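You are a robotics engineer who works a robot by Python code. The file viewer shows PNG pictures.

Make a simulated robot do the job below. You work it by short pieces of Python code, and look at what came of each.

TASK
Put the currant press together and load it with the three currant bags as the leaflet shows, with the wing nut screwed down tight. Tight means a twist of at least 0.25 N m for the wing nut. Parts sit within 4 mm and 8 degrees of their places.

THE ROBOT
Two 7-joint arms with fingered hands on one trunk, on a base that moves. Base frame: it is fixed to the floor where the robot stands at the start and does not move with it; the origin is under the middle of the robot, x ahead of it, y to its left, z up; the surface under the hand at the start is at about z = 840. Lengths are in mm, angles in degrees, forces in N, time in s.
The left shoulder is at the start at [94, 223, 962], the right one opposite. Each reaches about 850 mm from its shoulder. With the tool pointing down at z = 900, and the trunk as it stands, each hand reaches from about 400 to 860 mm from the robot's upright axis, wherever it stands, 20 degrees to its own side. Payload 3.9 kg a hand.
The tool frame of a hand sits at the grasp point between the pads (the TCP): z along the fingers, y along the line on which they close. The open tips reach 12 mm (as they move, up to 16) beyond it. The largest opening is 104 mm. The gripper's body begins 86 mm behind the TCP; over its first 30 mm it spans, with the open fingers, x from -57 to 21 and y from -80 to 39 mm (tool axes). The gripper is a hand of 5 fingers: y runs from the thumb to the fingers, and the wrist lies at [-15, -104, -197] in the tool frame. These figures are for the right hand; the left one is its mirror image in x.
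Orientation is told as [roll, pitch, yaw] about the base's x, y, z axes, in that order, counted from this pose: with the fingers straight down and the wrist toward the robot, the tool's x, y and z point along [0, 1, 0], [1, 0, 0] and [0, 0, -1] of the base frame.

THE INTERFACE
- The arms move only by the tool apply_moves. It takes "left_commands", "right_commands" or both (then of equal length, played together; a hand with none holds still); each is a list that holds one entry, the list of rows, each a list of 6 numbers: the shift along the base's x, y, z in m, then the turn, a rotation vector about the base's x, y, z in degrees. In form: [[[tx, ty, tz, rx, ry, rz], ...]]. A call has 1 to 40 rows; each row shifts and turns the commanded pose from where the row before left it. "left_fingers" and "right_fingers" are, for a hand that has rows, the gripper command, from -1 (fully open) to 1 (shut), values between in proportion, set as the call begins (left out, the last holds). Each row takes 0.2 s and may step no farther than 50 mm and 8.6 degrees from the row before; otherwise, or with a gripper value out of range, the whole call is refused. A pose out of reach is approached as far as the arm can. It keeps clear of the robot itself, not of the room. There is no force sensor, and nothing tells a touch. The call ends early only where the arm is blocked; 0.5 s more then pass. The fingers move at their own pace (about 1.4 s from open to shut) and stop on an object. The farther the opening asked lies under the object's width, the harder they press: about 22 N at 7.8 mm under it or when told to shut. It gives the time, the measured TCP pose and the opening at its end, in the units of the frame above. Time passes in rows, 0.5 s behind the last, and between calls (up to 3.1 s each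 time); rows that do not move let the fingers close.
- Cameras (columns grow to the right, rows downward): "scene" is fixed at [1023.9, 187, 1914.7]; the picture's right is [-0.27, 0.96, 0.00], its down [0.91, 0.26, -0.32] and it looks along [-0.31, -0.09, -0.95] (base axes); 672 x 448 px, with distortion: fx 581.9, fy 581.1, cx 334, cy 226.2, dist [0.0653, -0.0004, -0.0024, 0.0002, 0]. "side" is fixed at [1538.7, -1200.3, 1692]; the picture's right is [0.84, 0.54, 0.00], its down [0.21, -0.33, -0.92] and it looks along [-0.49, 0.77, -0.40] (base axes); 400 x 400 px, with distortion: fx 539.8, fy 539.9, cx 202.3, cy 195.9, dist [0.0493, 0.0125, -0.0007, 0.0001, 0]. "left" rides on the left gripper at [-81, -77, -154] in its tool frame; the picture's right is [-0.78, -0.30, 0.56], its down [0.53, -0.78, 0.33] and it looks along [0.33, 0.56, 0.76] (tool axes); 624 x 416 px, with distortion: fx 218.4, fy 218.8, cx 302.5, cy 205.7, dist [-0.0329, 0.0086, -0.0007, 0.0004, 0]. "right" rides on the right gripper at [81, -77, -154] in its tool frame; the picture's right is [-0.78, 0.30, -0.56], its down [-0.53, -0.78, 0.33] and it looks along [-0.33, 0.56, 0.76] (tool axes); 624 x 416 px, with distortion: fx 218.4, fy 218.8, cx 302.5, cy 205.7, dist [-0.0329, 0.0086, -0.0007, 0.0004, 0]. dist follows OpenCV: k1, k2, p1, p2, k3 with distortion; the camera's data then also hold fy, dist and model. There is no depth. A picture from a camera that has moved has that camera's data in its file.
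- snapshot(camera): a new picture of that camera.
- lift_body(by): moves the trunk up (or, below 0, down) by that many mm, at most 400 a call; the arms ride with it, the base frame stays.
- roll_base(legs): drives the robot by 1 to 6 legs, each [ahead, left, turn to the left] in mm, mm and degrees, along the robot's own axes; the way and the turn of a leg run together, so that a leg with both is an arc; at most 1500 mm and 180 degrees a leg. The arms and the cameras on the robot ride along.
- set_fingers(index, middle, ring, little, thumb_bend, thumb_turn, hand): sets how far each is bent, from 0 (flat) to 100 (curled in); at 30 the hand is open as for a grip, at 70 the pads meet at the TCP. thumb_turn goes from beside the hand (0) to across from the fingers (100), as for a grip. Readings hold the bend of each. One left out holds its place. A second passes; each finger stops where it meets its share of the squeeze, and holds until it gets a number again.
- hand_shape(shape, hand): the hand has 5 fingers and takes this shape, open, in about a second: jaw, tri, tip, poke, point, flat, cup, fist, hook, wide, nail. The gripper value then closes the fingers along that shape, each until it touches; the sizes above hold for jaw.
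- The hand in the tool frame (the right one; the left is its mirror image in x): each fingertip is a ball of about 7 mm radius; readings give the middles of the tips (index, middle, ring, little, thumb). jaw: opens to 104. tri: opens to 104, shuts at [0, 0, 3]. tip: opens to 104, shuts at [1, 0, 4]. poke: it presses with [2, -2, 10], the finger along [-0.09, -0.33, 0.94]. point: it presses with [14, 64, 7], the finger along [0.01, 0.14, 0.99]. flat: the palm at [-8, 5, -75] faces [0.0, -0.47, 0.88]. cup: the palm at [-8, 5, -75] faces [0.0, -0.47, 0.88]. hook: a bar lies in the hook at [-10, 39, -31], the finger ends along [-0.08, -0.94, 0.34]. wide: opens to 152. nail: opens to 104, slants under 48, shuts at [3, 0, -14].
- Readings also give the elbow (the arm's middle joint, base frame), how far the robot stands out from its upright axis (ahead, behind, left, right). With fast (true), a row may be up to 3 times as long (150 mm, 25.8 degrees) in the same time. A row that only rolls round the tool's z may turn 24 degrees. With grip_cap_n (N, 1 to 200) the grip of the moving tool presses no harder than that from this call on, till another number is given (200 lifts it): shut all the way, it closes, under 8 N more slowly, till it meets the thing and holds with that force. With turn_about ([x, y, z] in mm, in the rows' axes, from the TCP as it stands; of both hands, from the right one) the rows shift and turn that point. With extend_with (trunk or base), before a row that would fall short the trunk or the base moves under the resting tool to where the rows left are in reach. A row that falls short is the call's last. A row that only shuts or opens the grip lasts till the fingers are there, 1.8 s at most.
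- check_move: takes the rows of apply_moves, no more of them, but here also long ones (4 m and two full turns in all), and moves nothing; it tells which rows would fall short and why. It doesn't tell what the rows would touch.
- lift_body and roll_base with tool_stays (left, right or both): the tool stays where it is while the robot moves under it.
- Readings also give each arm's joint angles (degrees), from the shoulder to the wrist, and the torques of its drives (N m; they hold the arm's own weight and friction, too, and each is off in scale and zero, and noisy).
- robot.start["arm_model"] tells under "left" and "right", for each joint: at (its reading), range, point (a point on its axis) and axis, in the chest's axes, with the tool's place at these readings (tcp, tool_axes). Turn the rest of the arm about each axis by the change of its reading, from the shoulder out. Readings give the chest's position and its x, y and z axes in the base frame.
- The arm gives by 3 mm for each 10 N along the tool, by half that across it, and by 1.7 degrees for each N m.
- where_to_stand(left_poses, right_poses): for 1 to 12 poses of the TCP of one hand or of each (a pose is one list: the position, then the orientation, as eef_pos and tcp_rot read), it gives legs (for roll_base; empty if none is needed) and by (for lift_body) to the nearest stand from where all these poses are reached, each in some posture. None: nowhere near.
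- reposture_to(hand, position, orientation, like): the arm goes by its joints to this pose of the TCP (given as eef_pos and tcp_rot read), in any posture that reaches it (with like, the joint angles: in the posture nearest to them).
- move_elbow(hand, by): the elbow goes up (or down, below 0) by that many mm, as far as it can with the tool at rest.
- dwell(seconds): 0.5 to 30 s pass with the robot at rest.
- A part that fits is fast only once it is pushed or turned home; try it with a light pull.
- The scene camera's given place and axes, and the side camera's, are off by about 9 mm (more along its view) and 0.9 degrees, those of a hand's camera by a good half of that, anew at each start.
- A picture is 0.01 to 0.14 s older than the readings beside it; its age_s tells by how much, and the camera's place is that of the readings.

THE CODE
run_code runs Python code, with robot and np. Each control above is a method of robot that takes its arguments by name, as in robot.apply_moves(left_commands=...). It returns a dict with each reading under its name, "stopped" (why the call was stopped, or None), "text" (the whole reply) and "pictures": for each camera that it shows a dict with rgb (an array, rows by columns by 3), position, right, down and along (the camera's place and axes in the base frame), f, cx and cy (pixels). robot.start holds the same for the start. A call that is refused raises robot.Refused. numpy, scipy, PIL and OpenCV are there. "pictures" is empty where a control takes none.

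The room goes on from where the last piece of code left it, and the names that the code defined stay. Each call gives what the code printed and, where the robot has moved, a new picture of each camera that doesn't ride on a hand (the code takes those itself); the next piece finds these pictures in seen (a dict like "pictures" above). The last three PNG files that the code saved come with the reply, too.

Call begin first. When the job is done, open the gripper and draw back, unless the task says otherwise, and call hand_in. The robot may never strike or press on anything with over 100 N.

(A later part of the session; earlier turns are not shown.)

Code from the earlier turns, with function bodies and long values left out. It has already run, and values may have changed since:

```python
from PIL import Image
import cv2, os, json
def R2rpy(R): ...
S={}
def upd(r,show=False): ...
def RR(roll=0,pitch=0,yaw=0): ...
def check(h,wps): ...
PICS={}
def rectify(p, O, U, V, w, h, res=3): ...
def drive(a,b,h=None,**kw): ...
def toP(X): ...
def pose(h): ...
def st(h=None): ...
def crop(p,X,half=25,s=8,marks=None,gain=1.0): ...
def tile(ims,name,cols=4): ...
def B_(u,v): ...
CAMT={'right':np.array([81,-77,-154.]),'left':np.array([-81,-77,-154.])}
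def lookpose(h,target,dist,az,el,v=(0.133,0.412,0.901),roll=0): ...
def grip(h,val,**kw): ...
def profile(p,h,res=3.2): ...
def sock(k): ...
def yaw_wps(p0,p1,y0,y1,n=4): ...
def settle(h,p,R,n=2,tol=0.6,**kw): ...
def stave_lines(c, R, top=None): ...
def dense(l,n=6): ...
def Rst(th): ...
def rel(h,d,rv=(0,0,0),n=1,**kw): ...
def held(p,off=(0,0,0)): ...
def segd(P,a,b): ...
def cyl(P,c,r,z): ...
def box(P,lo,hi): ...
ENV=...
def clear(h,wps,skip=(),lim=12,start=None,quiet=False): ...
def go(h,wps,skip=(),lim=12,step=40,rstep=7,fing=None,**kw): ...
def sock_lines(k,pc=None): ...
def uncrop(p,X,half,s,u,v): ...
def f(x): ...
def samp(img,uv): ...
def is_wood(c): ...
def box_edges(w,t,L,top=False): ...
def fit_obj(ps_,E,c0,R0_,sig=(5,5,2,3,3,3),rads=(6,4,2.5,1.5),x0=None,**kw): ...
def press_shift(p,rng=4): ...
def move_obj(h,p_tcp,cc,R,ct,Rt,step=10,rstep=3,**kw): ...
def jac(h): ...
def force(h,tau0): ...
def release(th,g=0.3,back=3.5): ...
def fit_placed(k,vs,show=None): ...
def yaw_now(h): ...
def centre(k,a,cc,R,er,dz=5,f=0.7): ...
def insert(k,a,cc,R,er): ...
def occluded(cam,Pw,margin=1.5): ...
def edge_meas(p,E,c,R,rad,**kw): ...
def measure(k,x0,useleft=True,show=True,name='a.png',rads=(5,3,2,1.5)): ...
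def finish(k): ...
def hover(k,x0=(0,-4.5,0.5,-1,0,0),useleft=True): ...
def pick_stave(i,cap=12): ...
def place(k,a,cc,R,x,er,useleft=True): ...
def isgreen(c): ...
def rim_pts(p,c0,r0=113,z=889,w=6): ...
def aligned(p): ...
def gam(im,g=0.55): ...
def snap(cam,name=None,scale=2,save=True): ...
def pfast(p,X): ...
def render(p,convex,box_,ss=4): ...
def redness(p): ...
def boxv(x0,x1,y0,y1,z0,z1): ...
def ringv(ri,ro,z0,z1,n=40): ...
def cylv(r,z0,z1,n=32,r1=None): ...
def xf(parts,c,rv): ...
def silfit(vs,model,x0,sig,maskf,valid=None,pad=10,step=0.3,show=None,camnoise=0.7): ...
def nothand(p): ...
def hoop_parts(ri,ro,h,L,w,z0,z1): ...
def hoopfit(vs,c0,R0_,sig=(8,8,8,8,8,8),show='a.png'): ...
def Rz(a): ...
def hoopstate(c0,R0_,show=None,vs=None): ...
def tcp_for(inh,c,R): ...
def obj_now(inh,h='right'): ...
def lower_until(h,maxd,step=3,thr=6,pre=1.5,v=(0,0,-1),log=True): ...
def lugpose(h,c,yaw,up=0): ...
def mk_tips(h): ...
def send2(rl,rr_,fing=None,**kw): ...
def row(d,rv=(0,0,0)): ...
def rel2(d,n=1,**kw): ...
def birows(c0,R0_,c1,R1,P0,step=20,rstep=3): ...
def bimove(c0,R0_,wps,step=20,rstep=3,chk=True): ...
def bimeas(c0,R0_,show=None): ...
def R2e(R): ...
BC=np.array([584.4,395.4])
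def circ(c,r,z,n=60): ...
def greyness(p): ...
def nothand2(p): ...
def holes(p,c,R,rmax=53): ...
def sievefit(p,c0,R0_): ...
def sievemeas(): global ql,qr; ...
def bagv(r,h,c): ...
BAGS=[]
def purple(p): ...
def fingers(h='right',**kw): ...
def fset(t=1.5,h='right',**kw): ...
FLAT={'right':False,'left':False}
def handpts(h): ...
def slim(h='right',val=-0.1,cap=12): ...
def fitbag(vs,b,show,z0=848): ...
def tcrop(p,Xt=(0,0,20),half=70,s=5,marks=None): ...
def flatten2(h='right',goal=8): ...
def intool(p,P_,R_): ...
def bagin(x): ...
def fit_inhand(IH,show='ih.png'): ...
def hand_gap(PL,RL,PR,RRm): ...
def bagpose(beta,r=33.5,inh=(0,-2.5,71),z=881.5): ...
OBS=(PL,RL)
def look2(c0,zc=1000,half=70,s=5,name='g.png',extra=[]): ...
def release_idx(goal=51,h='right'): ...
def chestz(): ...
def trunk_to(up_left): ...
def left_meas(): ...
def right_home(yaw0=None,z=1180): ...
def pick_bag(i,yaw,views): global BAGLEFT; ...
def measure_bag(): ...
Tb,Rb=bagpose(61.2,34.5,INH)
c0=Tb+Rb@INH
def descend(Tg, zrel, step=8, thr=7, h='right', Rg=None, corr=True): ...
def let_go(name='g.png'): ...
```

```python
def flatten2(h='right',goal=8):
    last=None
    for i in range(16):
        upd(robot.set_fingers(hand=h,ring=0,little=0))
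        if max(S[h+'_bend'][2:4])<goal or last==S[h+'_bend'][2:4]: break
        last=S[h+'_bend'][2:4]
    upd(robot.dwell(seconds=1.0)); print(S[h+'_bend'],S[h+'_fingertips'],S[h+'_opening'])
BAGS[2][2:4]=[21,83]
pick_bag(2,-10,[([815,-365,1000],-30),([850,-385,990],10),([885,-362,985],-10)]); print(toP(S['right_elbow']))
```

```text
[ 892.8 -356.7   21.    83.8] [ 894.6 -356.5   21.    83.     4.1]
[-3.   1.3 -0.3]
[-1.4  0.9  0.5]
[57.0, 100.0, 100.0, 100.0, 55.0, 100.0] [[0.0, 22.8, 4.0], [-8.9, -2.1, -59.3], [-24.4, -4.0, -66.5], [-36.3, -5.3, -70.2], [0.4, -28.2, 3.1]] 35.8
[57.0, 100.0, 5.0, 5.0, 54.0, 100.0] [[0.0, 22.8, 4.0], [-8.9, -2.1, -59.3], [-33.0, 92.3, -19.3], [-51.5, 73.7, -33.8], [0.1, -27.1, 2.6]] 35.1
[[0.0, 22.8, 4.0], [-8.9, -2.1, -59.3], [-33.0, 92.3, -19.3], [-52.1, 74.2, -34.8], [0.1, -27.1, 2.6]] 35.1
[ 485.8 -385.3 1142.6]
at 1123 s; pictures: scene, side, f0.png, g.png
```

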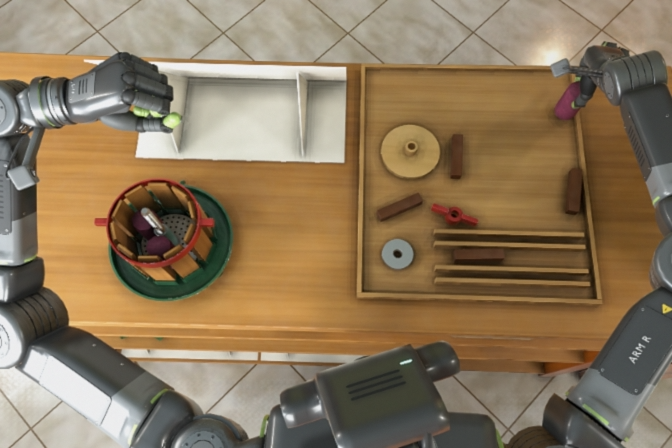

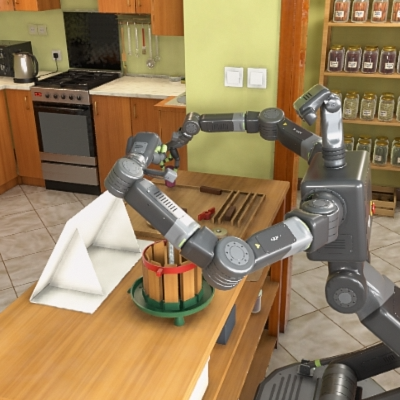

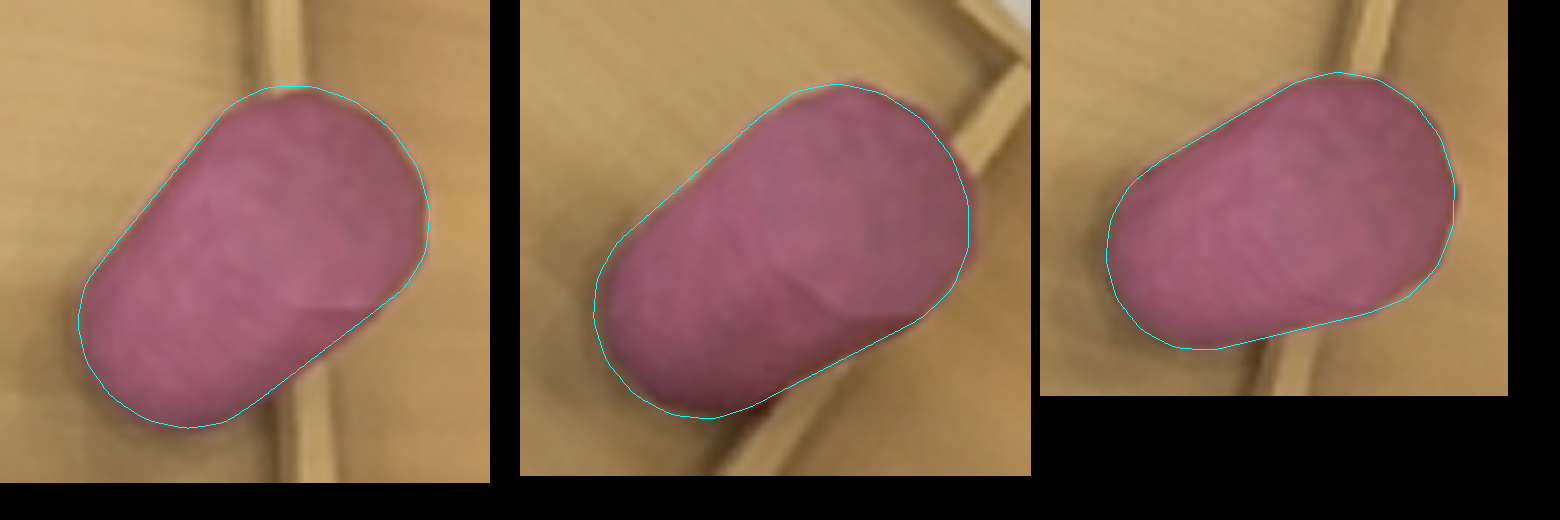

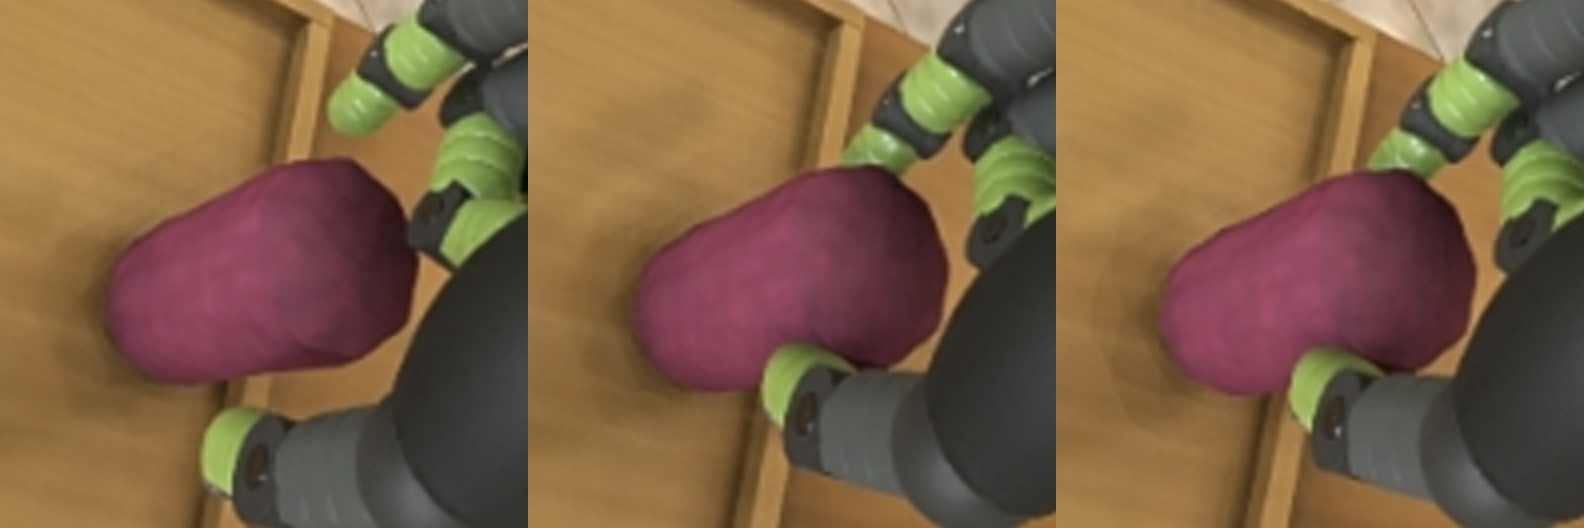

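```python
xb=measure_bag()
trunk_to(10); drive(140,330,0)
go('left',[(OBS[0]+[0,0,120],None),OBS]); st()
INH=[xb[0],xb[1]+np.radians(xb[3])*35,xb[2]]; print(INH)
Tb,Rb=bagpose(-58.8,34.5,INH); c0=Tb+Rb@INH; print(Tb)
wps=yaw_wps(pose('right')[0],Tb+[0,0,215],60,31.2,2)
txt=check('right',wps+[(Tb+[0,0,130],Rb),(Tb+[0,0,60],Rb),(Tb+[0,0,-8],Rb)]).split('\n')[0]; print(txt)
if txt.startswith('every'):
    go('right',[w+(25,) for w in wps]); go('right',[(Tb+[0,0,135],Rb,15)]); upd(robot.dwell(seconds=0.5)); st('right')
    look2(c0,1030);
```

```text
[-0.5 -3.7 72.7  0.7  1.2] 35.3
base [140.4 325.8   0.3]
left pos [ 587.2  675.8 1082.9] rot [ -0.1  -4.4 -55.9] open 0.0 q [51.9, 72.7, -41.5, 97.9, 105.7, -69.4, -38.4] elb [ 243.9  862.4 1209.5]
right pos [ 571.3  345.  1190.6] rot [ 0.2  0.1 60.7] open 35.3 q [111.2, 29.8, -93.9, 103.3, 100.3, -56.4, 15.4] elb [ 428.2  -41.6 1370. ]
base [140.4 325.8   0.3] trunk [-381.0, 11.0] t 1141.5
[np.float64(-0.4961901644346502), np.float64(-3.234127830062446), np.float64(72.69697988561246)]
[604.8 368.  954.2]
every row is in reach
right pos [ 606.2  366.1 1088.9] rot [ 0.2 -0.2 31.2] open 35.3 q [108.1, 20.2, -107.3, 104.4, 70.1, -54.1, 64.0] elb [ 455.3   11.8 1355.9]
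base [140.4 325.8   0.3] trunk [-381.0, 11.0] t 1145.3
at 1145 s; pictures: scene, side, ih.png, prof.png, g.png
```

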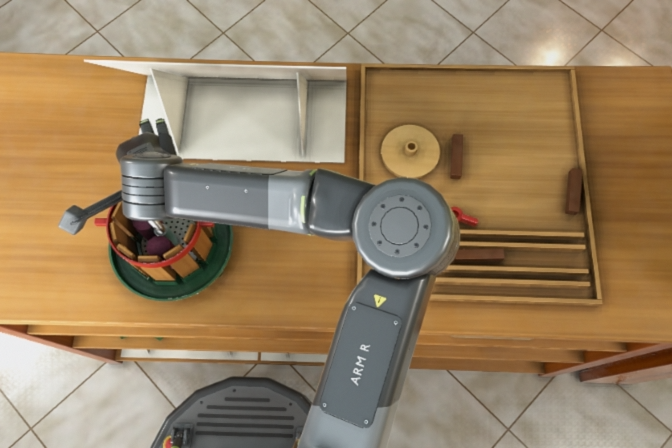

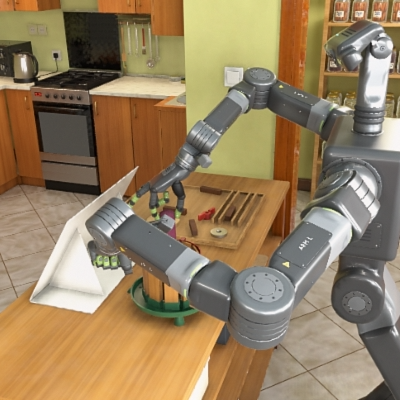

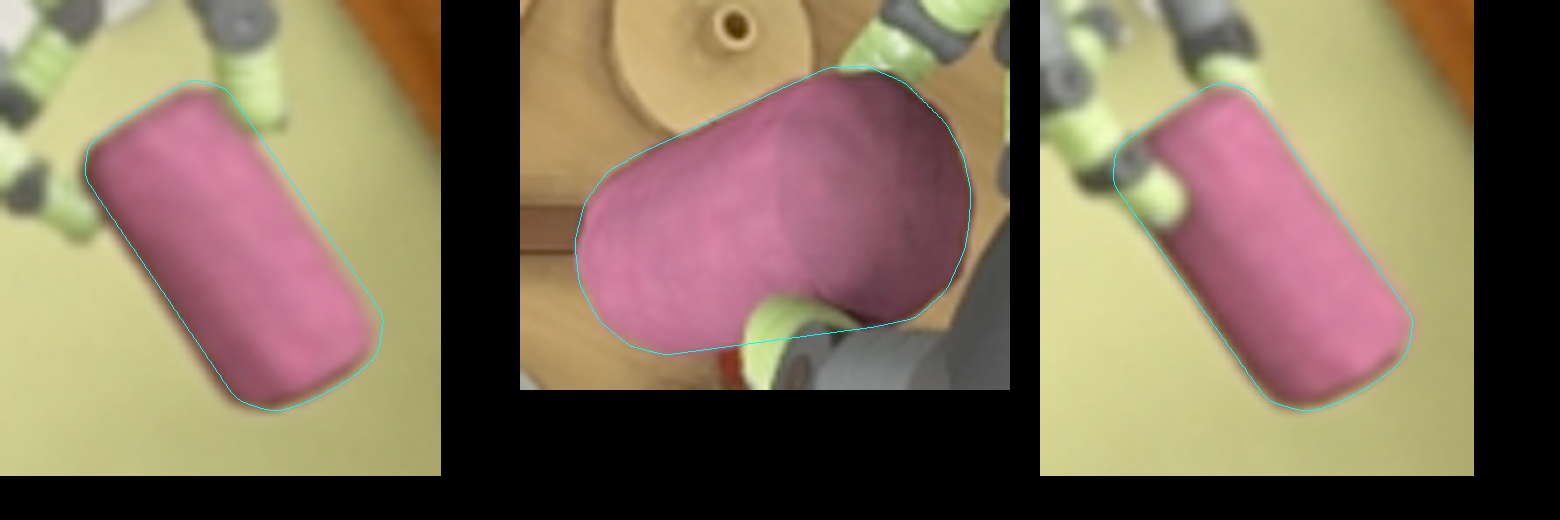

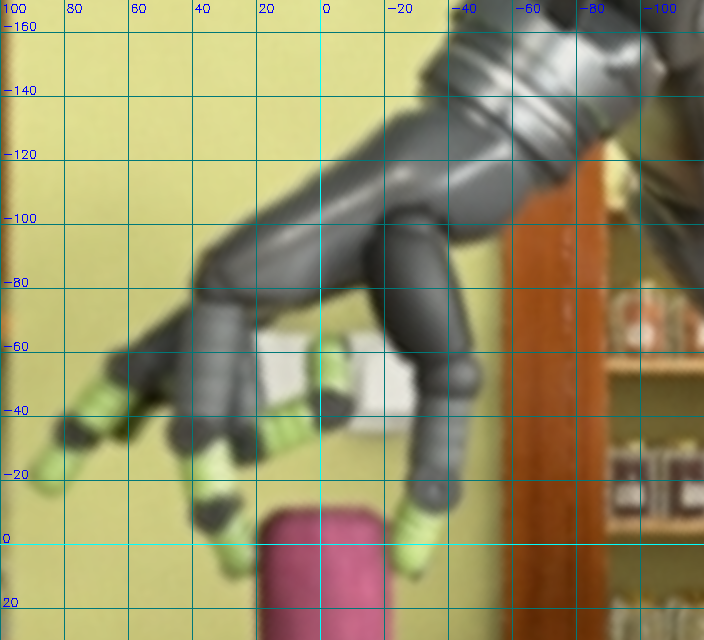

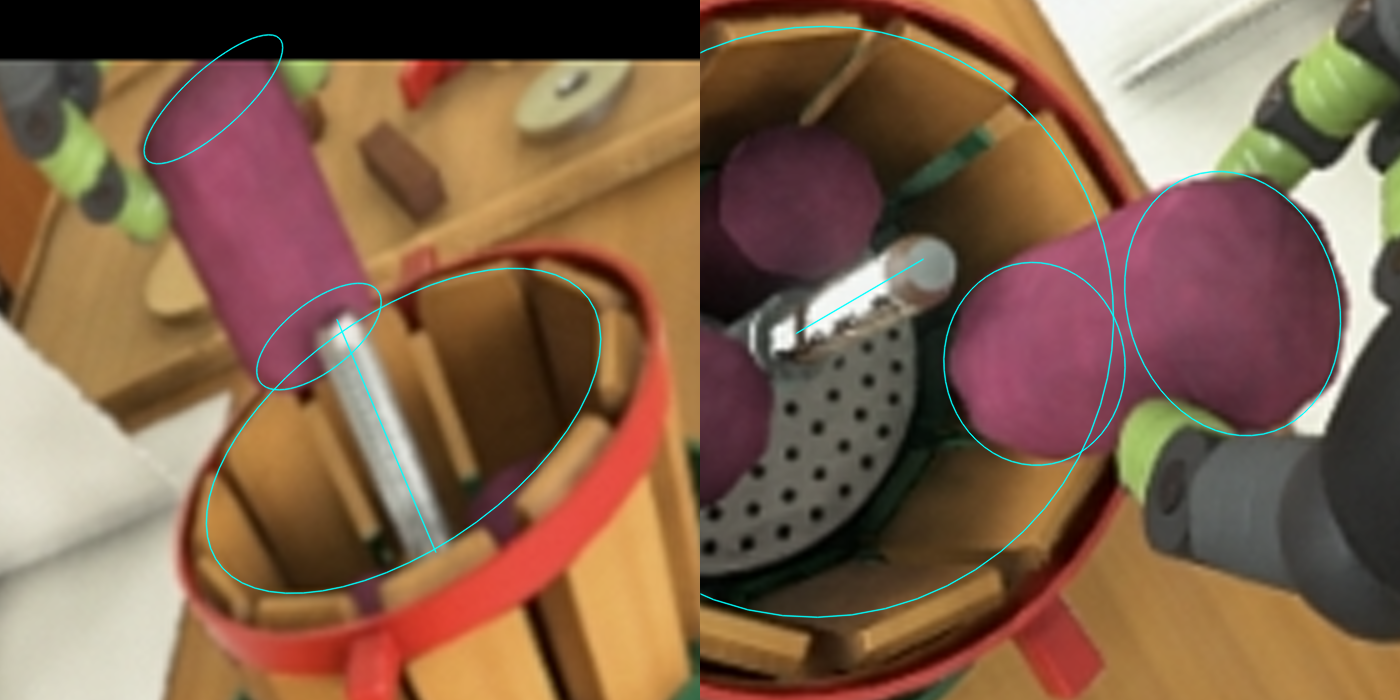

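```python
Tb,Rb=bagpose(-58.8,34.2,INH); c0=Tb+Rb@INH
hit=descend(Tb,12)
if not hit:
    hit,dz=lower_until('right',15.5,step=1.5,thr=3.2,pre=1.5)
print(hit,pose('right')[0]-Tb,R2rpy(pose('right')[1]),S['right_fingertips'],S['right_opening'])
look2(c0,990);
```

```text
[(123.5, 0.5), (117.1, 0.1), (107.9, -1.4), (100.0, -0.8), (92.5, -1.7), (84.2, -2.3), (76.6, -0.5), (68.4, -0.1), (60.1, -0.3), (52.8, -0.4), (45.0, -1.5), (36.1, -2.1), (28.7, -1.7), (21.7, -2.4), (11.9, -3.9)] xy err [-0.5 -0.3]
[(3.0, 2.2, 1.3), (4.5, 3.6, 1.9), (6.0, 5.8, 1.6), (7.5, 7.2, 0.7), (9.0, 9.8, 1.5), (10.5, 10.8, 1.3), (12.0, 12.1, 2.7), (13.5, 13.3, 0.2), (15.0, 14.8, 0.2), (16.5, 17.0, 2.9)]
False [-1.  -0.6 -4.3] [ 0.3  0.  31.4] [[0.0, 22.8, 4.0], [-8.9, -2.1, -59.3], [-33.0, 92.3, -19.3], [-52.1, 74.2, -34.8], [0.1, -27.1, 2.6]] 34.8
at 1162 s; pictures: scene, side, g.png
```

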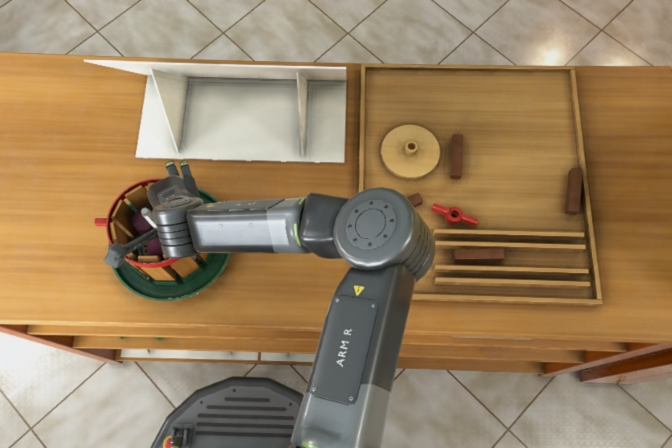

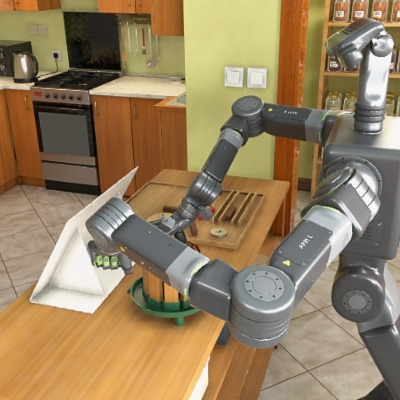

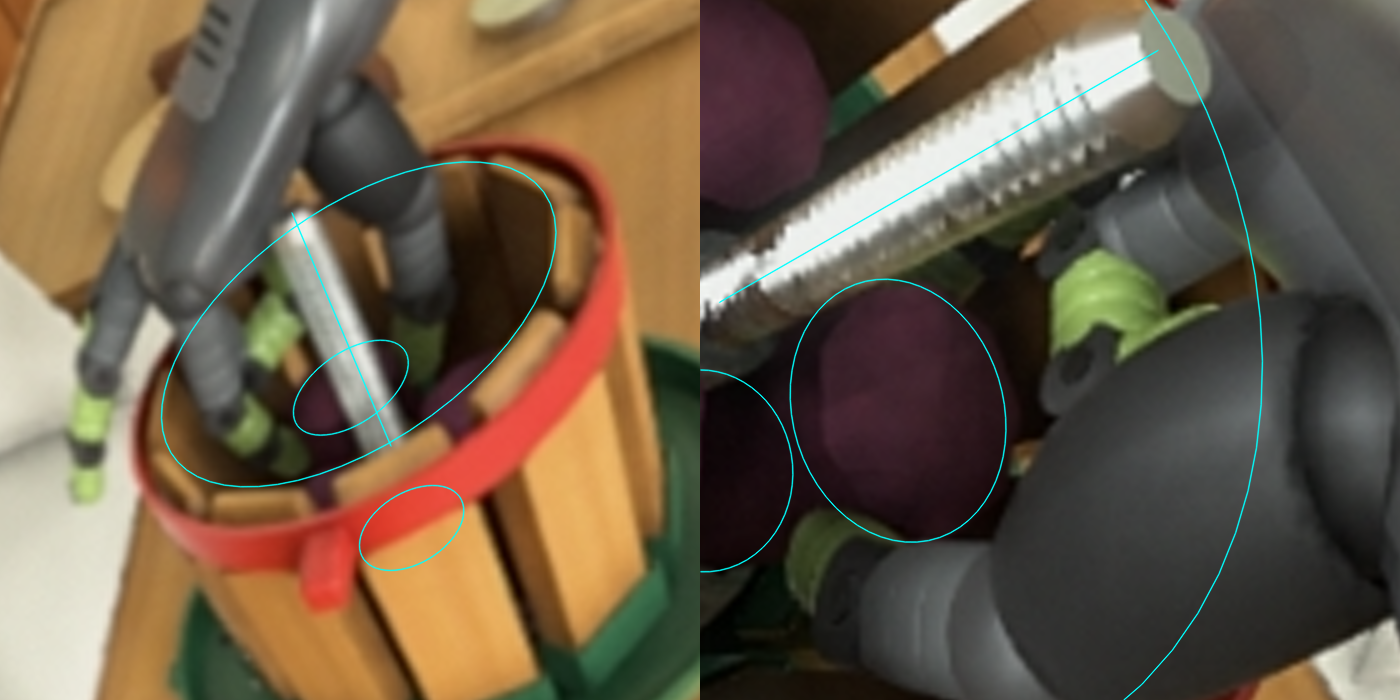

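```python
pb3=let_go()
go('right',[(Tb+[0,0,150],Rb)],skip=('spindle',)); FLAT['right']=False
upd(robot.hand_shape(shape='tip',hand='right'))
VB=[]
for yaw,az in [(0,0),(60,60),(-60,-60)]:
    R=RR(0,0,yaw); cam=np.r_[np.array(BC)+Rz(yaw)[:2,:2]@[-25,15],1230]; P_=cam-R@CAMT['right']
    go('right',[(P_,R)]); VB.append(snap('right',save=False))
nom=[np.array(BC)+35*np.array([np.cos(np.radians(b)),np.sin(np.radians(b))]) for b in(61.2,181.2,-58.8)]
mk=[circ(c,19.5,958) for c in nom]+[circ(BC,62,1002)]
tile([crop(p,[*BC,960],62,4,marks=mk,gain=1.3) for p in VB],'g2.png',3)
```

```text
[51.0, 100.0, 0.0, 5.0, 52.0, 100.0] [-0.6, 30.7, 3.9] [-0.4, -27.6, 2.3] 43.3
[ 0.7 -0.  -2.1]
[-0.6 -0.9 -1. ]
right pos [ 602.9  368.1 1063.5] rot [ 0.2 -0.  31.3] open 44.1 q [106.1, 19.6, -109.3, 105.2, 66.1, -52.9, 67.1] elb [ 456.3   12.5 1346.5]
base [140.4 325.8   0.3] trunk [-381.0, 11.0] t 1168.3
at 1178 s; pictures: scene, side, g.png, g2.png
```

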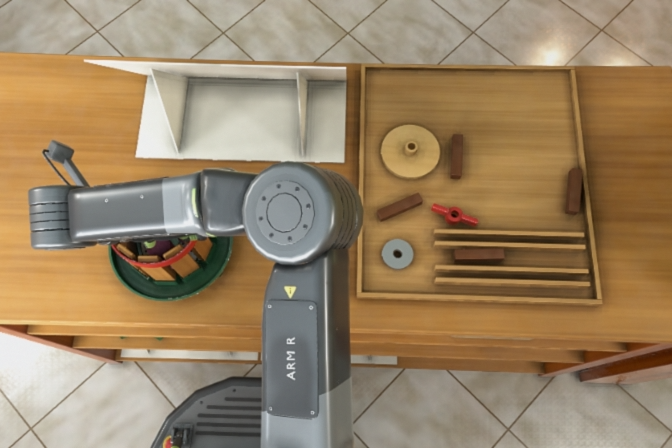

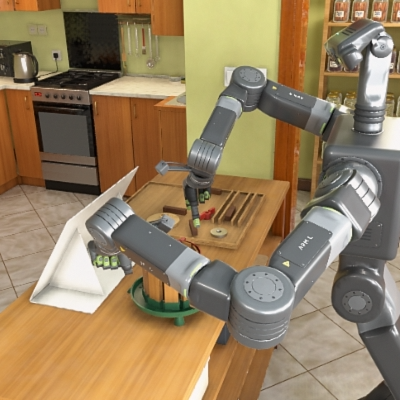

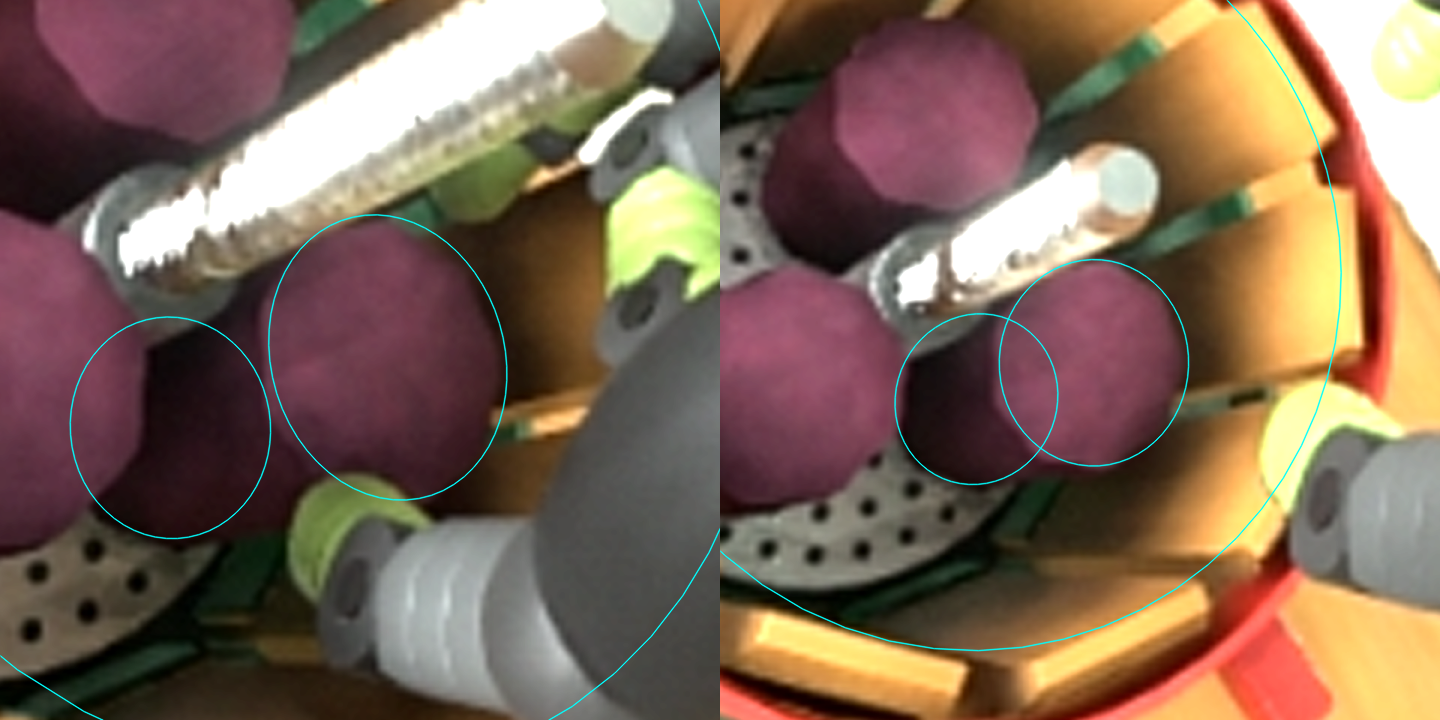

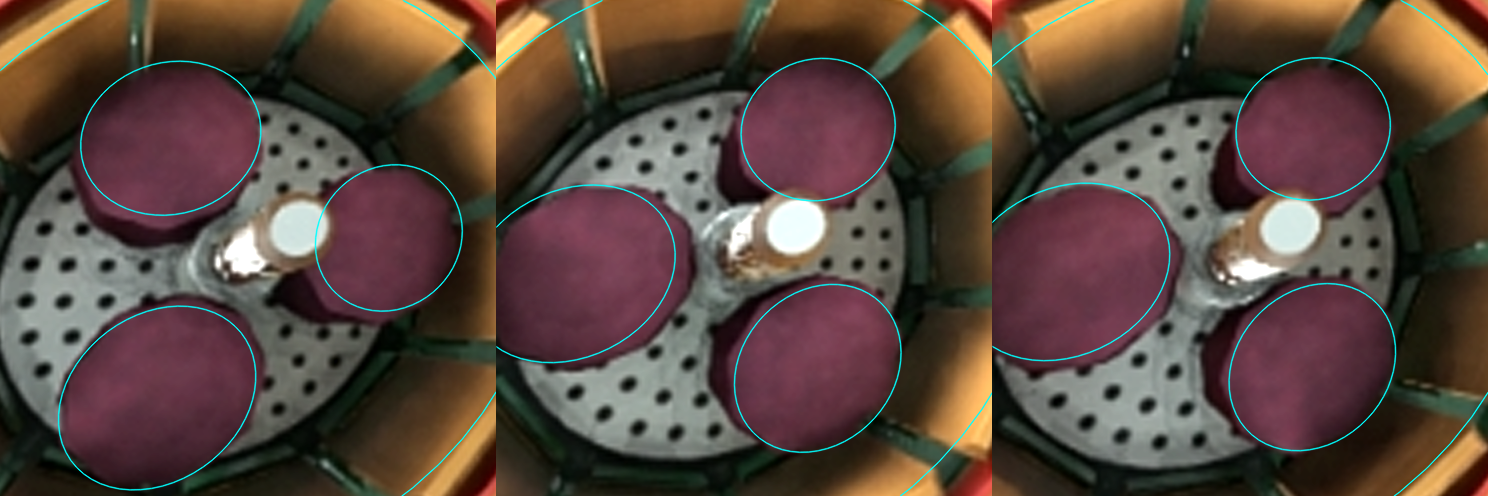

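```python
def purple2(p):
    f=p['rgb'].astype(np.float32)+3; return np.clip((f[...,2]/f[...,1]-0.85)/0.2,0,1)*np.clip((f[...,0]/f[...,1]-1.2)/0.4,0,1)
def nospindle(p):
    m=1-(render(p,xf([cylv(9,950,1043)],[*BC,0],[0,0,0]),(0,0,624,416),ss=1)>0.1); return m*nothand(p)
def m3(x): return sum([xf(bagv(x[6],x[7],6.5),[x[2*i],x[2*i+1],879.5],[0,0,0]) for i in range(3)],[])
x=silfit(VB,m3,np.r_[np.ravel(nom),21,84],[10]*6+[1,1],purple2,valid=nospindle,show='g2.png'); print(x)
for i in range(3):
    d=x[2*i:2*i+2]-BC; print(np.round(np.hypot(*d),1),np.round(np.degrees(np.arctan2(d[1],d[0])),1))
print([k for k in PICS])
```

```text
[599.  423.9 552.5 395.5 599.4 368.1  21.7  83.7]
32.1 62.9
31.9 179.8
31.2 -61.2
['leaf0', 'leaf1', 'leafc0', 'leafc1', 'leafc2', 'leaf_22', 'leaf_12', 'leaf_02', 'leaf_01', 'leaf_11', 'leaf_21', 'leaf_20', 'leaf_10', 'leaf_00', 'look0', 'look1', 'lookL2', 'lookR2', 'lookL3', 'lookR3', 'lookL4', 'lookR4', 'lookL5', 'pr', 'pl', 'L6', 'R6', 'cr0', 'cr1', 'cr2', 'cr3', 'cr4', 'cr5', 'cr6', 'cr7', 'cr8', 'cl0', 'cl1', 'cl2', 'cl3', 'cl4', 'cl5', 'cl6', 'cl7', 'tr0', 'tr1', 'tr2', 'tr3', 'tr4', 'tr5', 'tr6', 'tl0', 'tl1', 'tl2', 'tl3', 'tl4', 'hand', 'pre', 'obs', 'basket', 'own', 'c_scene', 'c_left', 'b3']
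at 1178 s; pictures: g2.png
```

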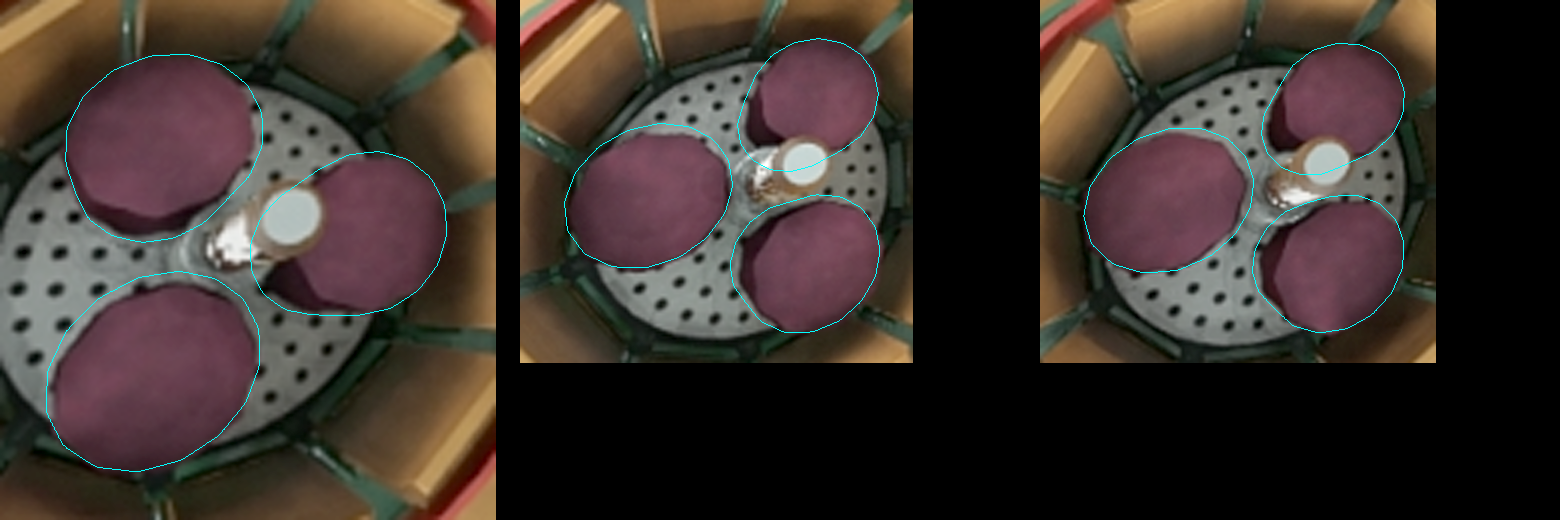

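```python
ims=[]
for p in VB:
    O=np.array([BC[0]+70,BC[1]+70,957.]); im=rectify(p,O,np.array([0,-1.,0]),np.array([-1.,0,0]),140,140,4); im=gam(im,0.7).copy()
    for c in nom:
        q=((O[1]-c[1])*4,(O[0]-c[0])*4); cv2.circle(im,(int(q[0]*16),int(q[1]*16)),int(20*4*16),(0,255,255),1,cv2.LINE_AA,4)
    ims.append(im)
tile(ims,'g2.png',3)
import os; print([f for f in os.listdir('.') if 'leaf' in f or 'step' in f])
```

```text
['leaf1.png', 'leafc2.png', 'leaf0.png']
at 1178 s; pictures: g2.png
```

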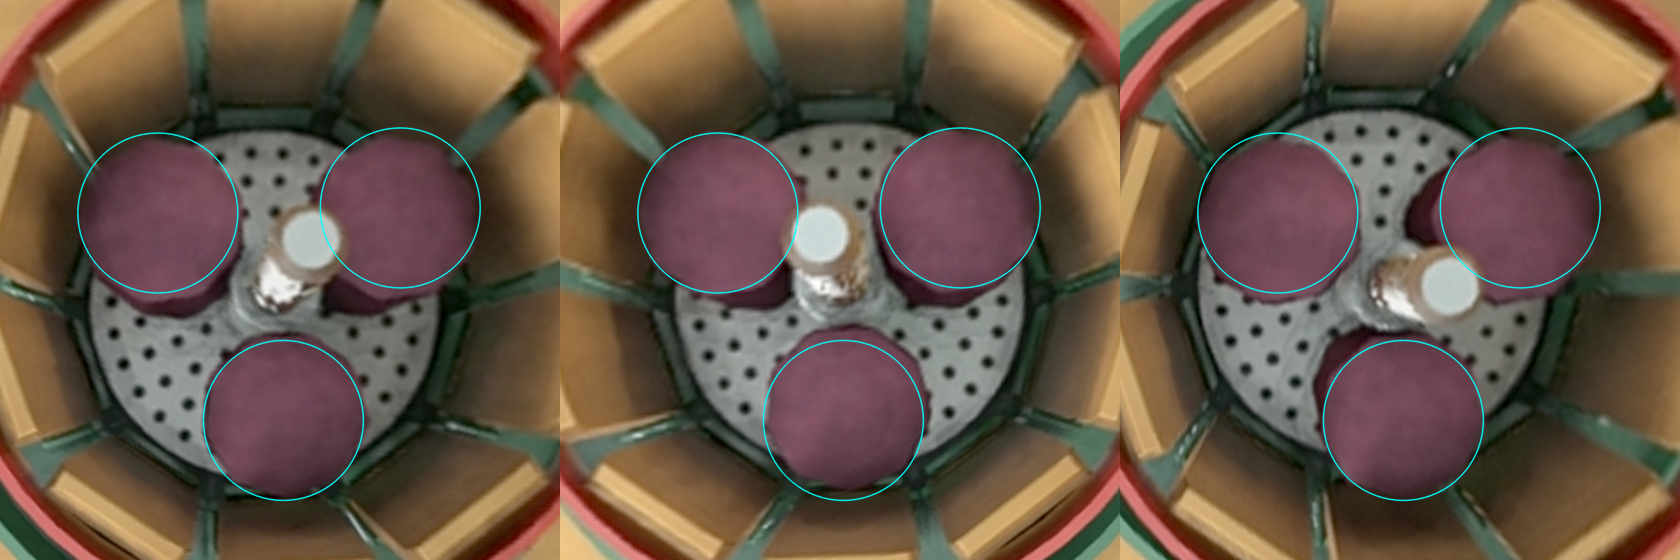

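```python
for f in ['panels.png','row0.png','row1.png','row2.png','rect.png','sheet.png']: print(f,Image.open(f).size)
Image.open('row1.png').save('a.png'); Image.open('row2.png').save('b.png'); Image.open('panels.png').save('z1.png')
```

```text
panels.png (1725, 500)
row0.png (1725, 500)
row1.png (1725, 500)
row2.png (1725, 500)
rect.png (1350, 870)
sheet.png (1872, 416)
at 1178 s; pictures: a.png, b.png, z1.png
```

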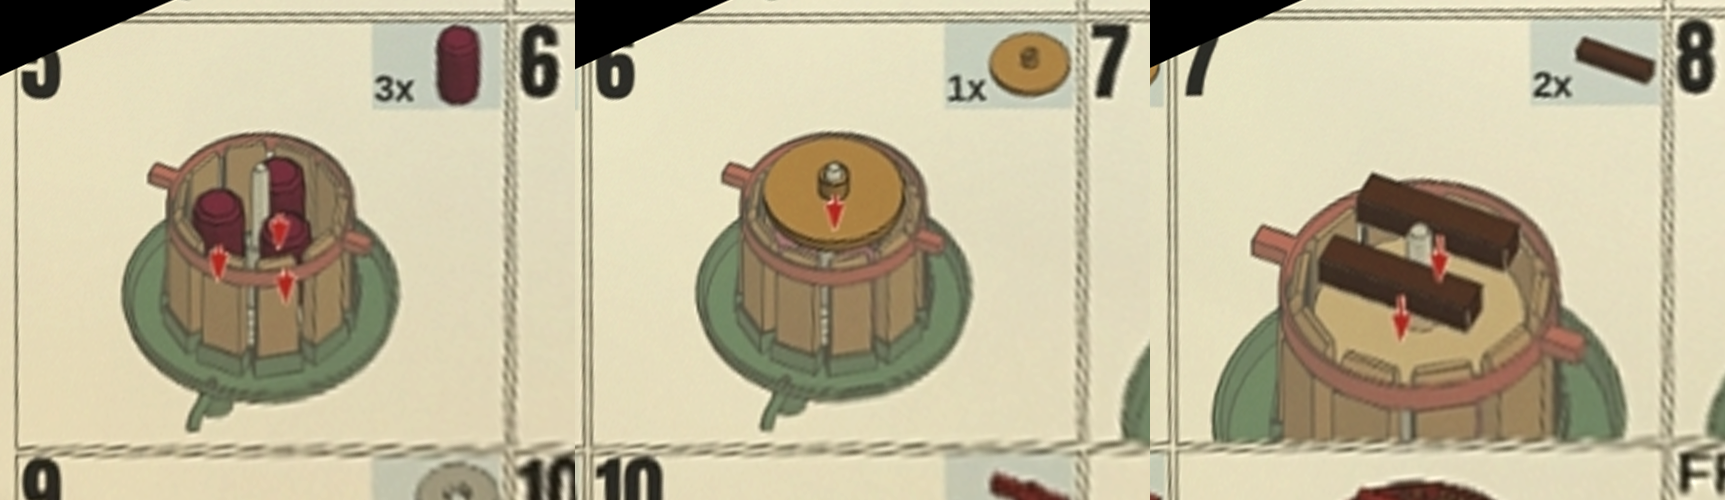

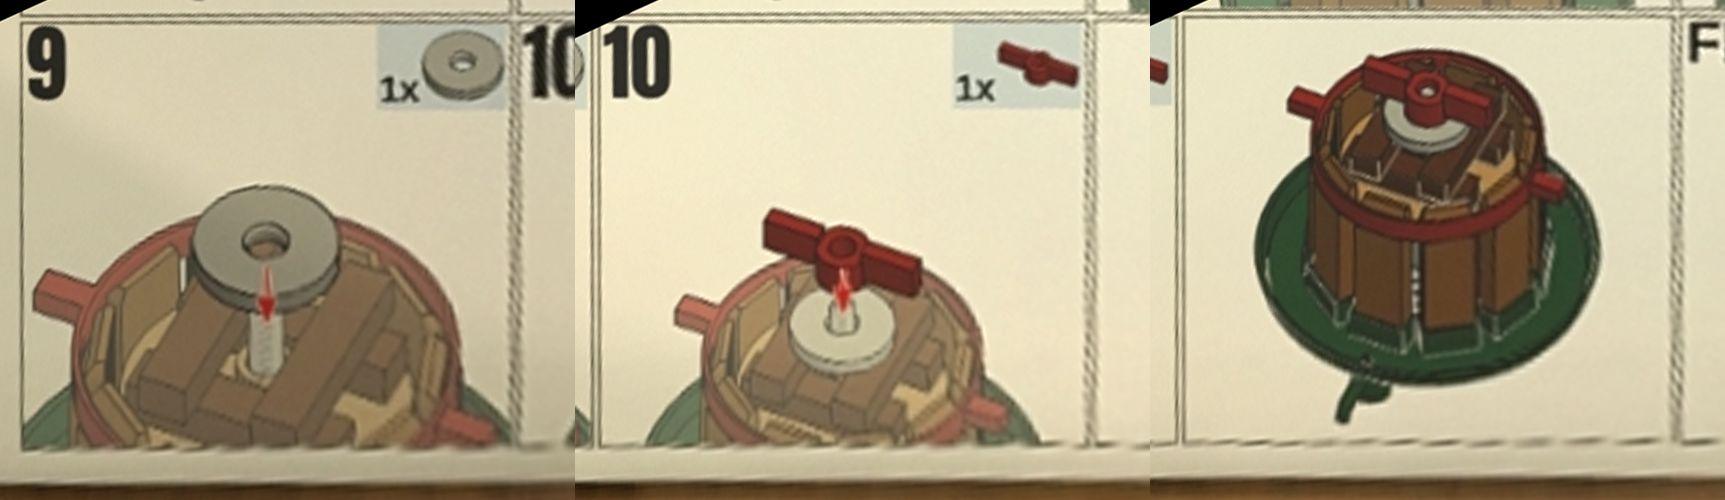

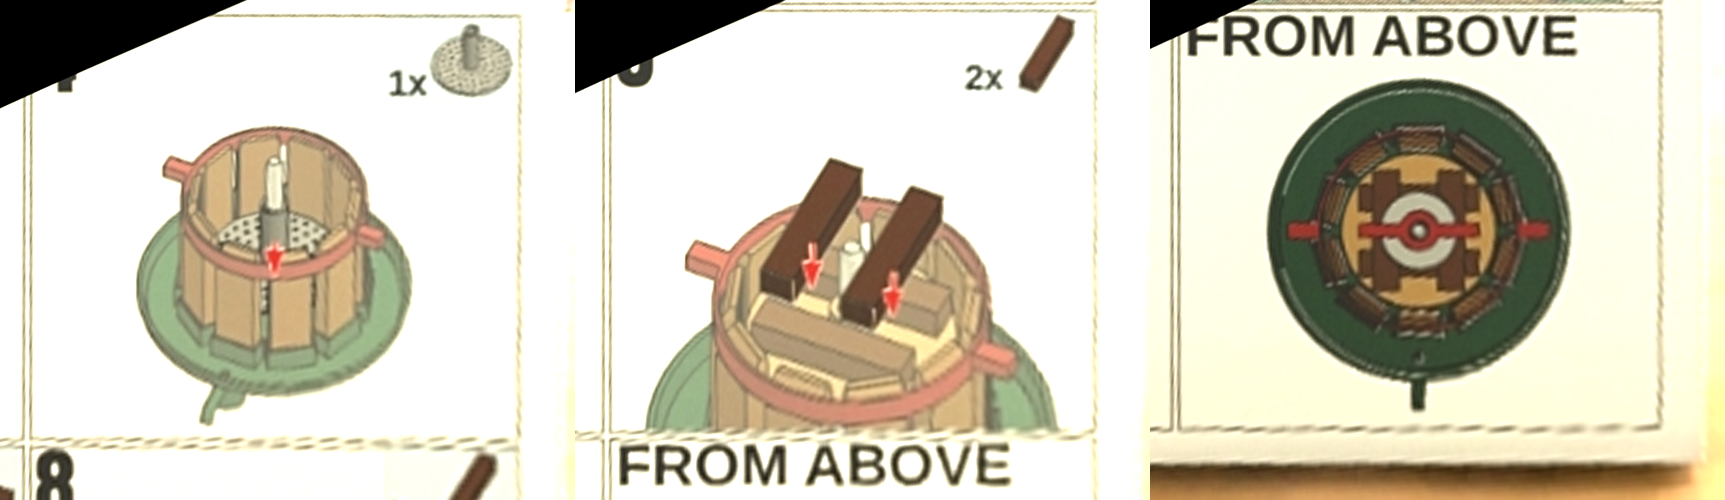

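```python
right_home()
upd(robot.hand_shape(shape='tri',hand='right'))
left_meas(); drive(165,60,0); trunk_to(150); upd(robot.move_elbow(hand='left',by=80)); st()
ENV.pop('bags')
def campose(cam_xyz,yaw,pitch=0,roll=0,h='right'):
    R=RR(roll,pitch,yaw); return np.array(cam_xyz,float)-R@CAMT[h],R
VP=[]
for c,yaw in [((700,-30,1120),0),((740,-110,1110),50),((770,-10,1130),-30),((720,-130,1100),10)]:
    go('right',[campose(c,yaw)]); VP.append(snap('right',save=False))
tile([cv2.resize(v['rgb'],None,fx=1.4,fy=1.4) for v in VP],'v1.png',2)
```

```text
base [162.8  61.3  -0.4]
left pos [ 641.1  329.4 1223.7] rot [ -0.2 -57.1 -82.4] open 0.0 q [84.6, 64.4, -50.5, 76.9, 163.7, -74.2, -61.8] elb [ 361.4  570.5 1106. ]
right pos [ 604.1   -7.4 1179.6] rot [ 0.2  0.1 -0.5] open 102.6 q [136.7, 29.6, -91.5, 104.2, 94.4, -89.8, 74.7] elb [ 416.5 -310.3 1320. ]
base [162.8  61.3  -0.5] trunk [-241.0, 150.0] t 1193.3
at 1202 s; pictures: scene, side, v1.png
```

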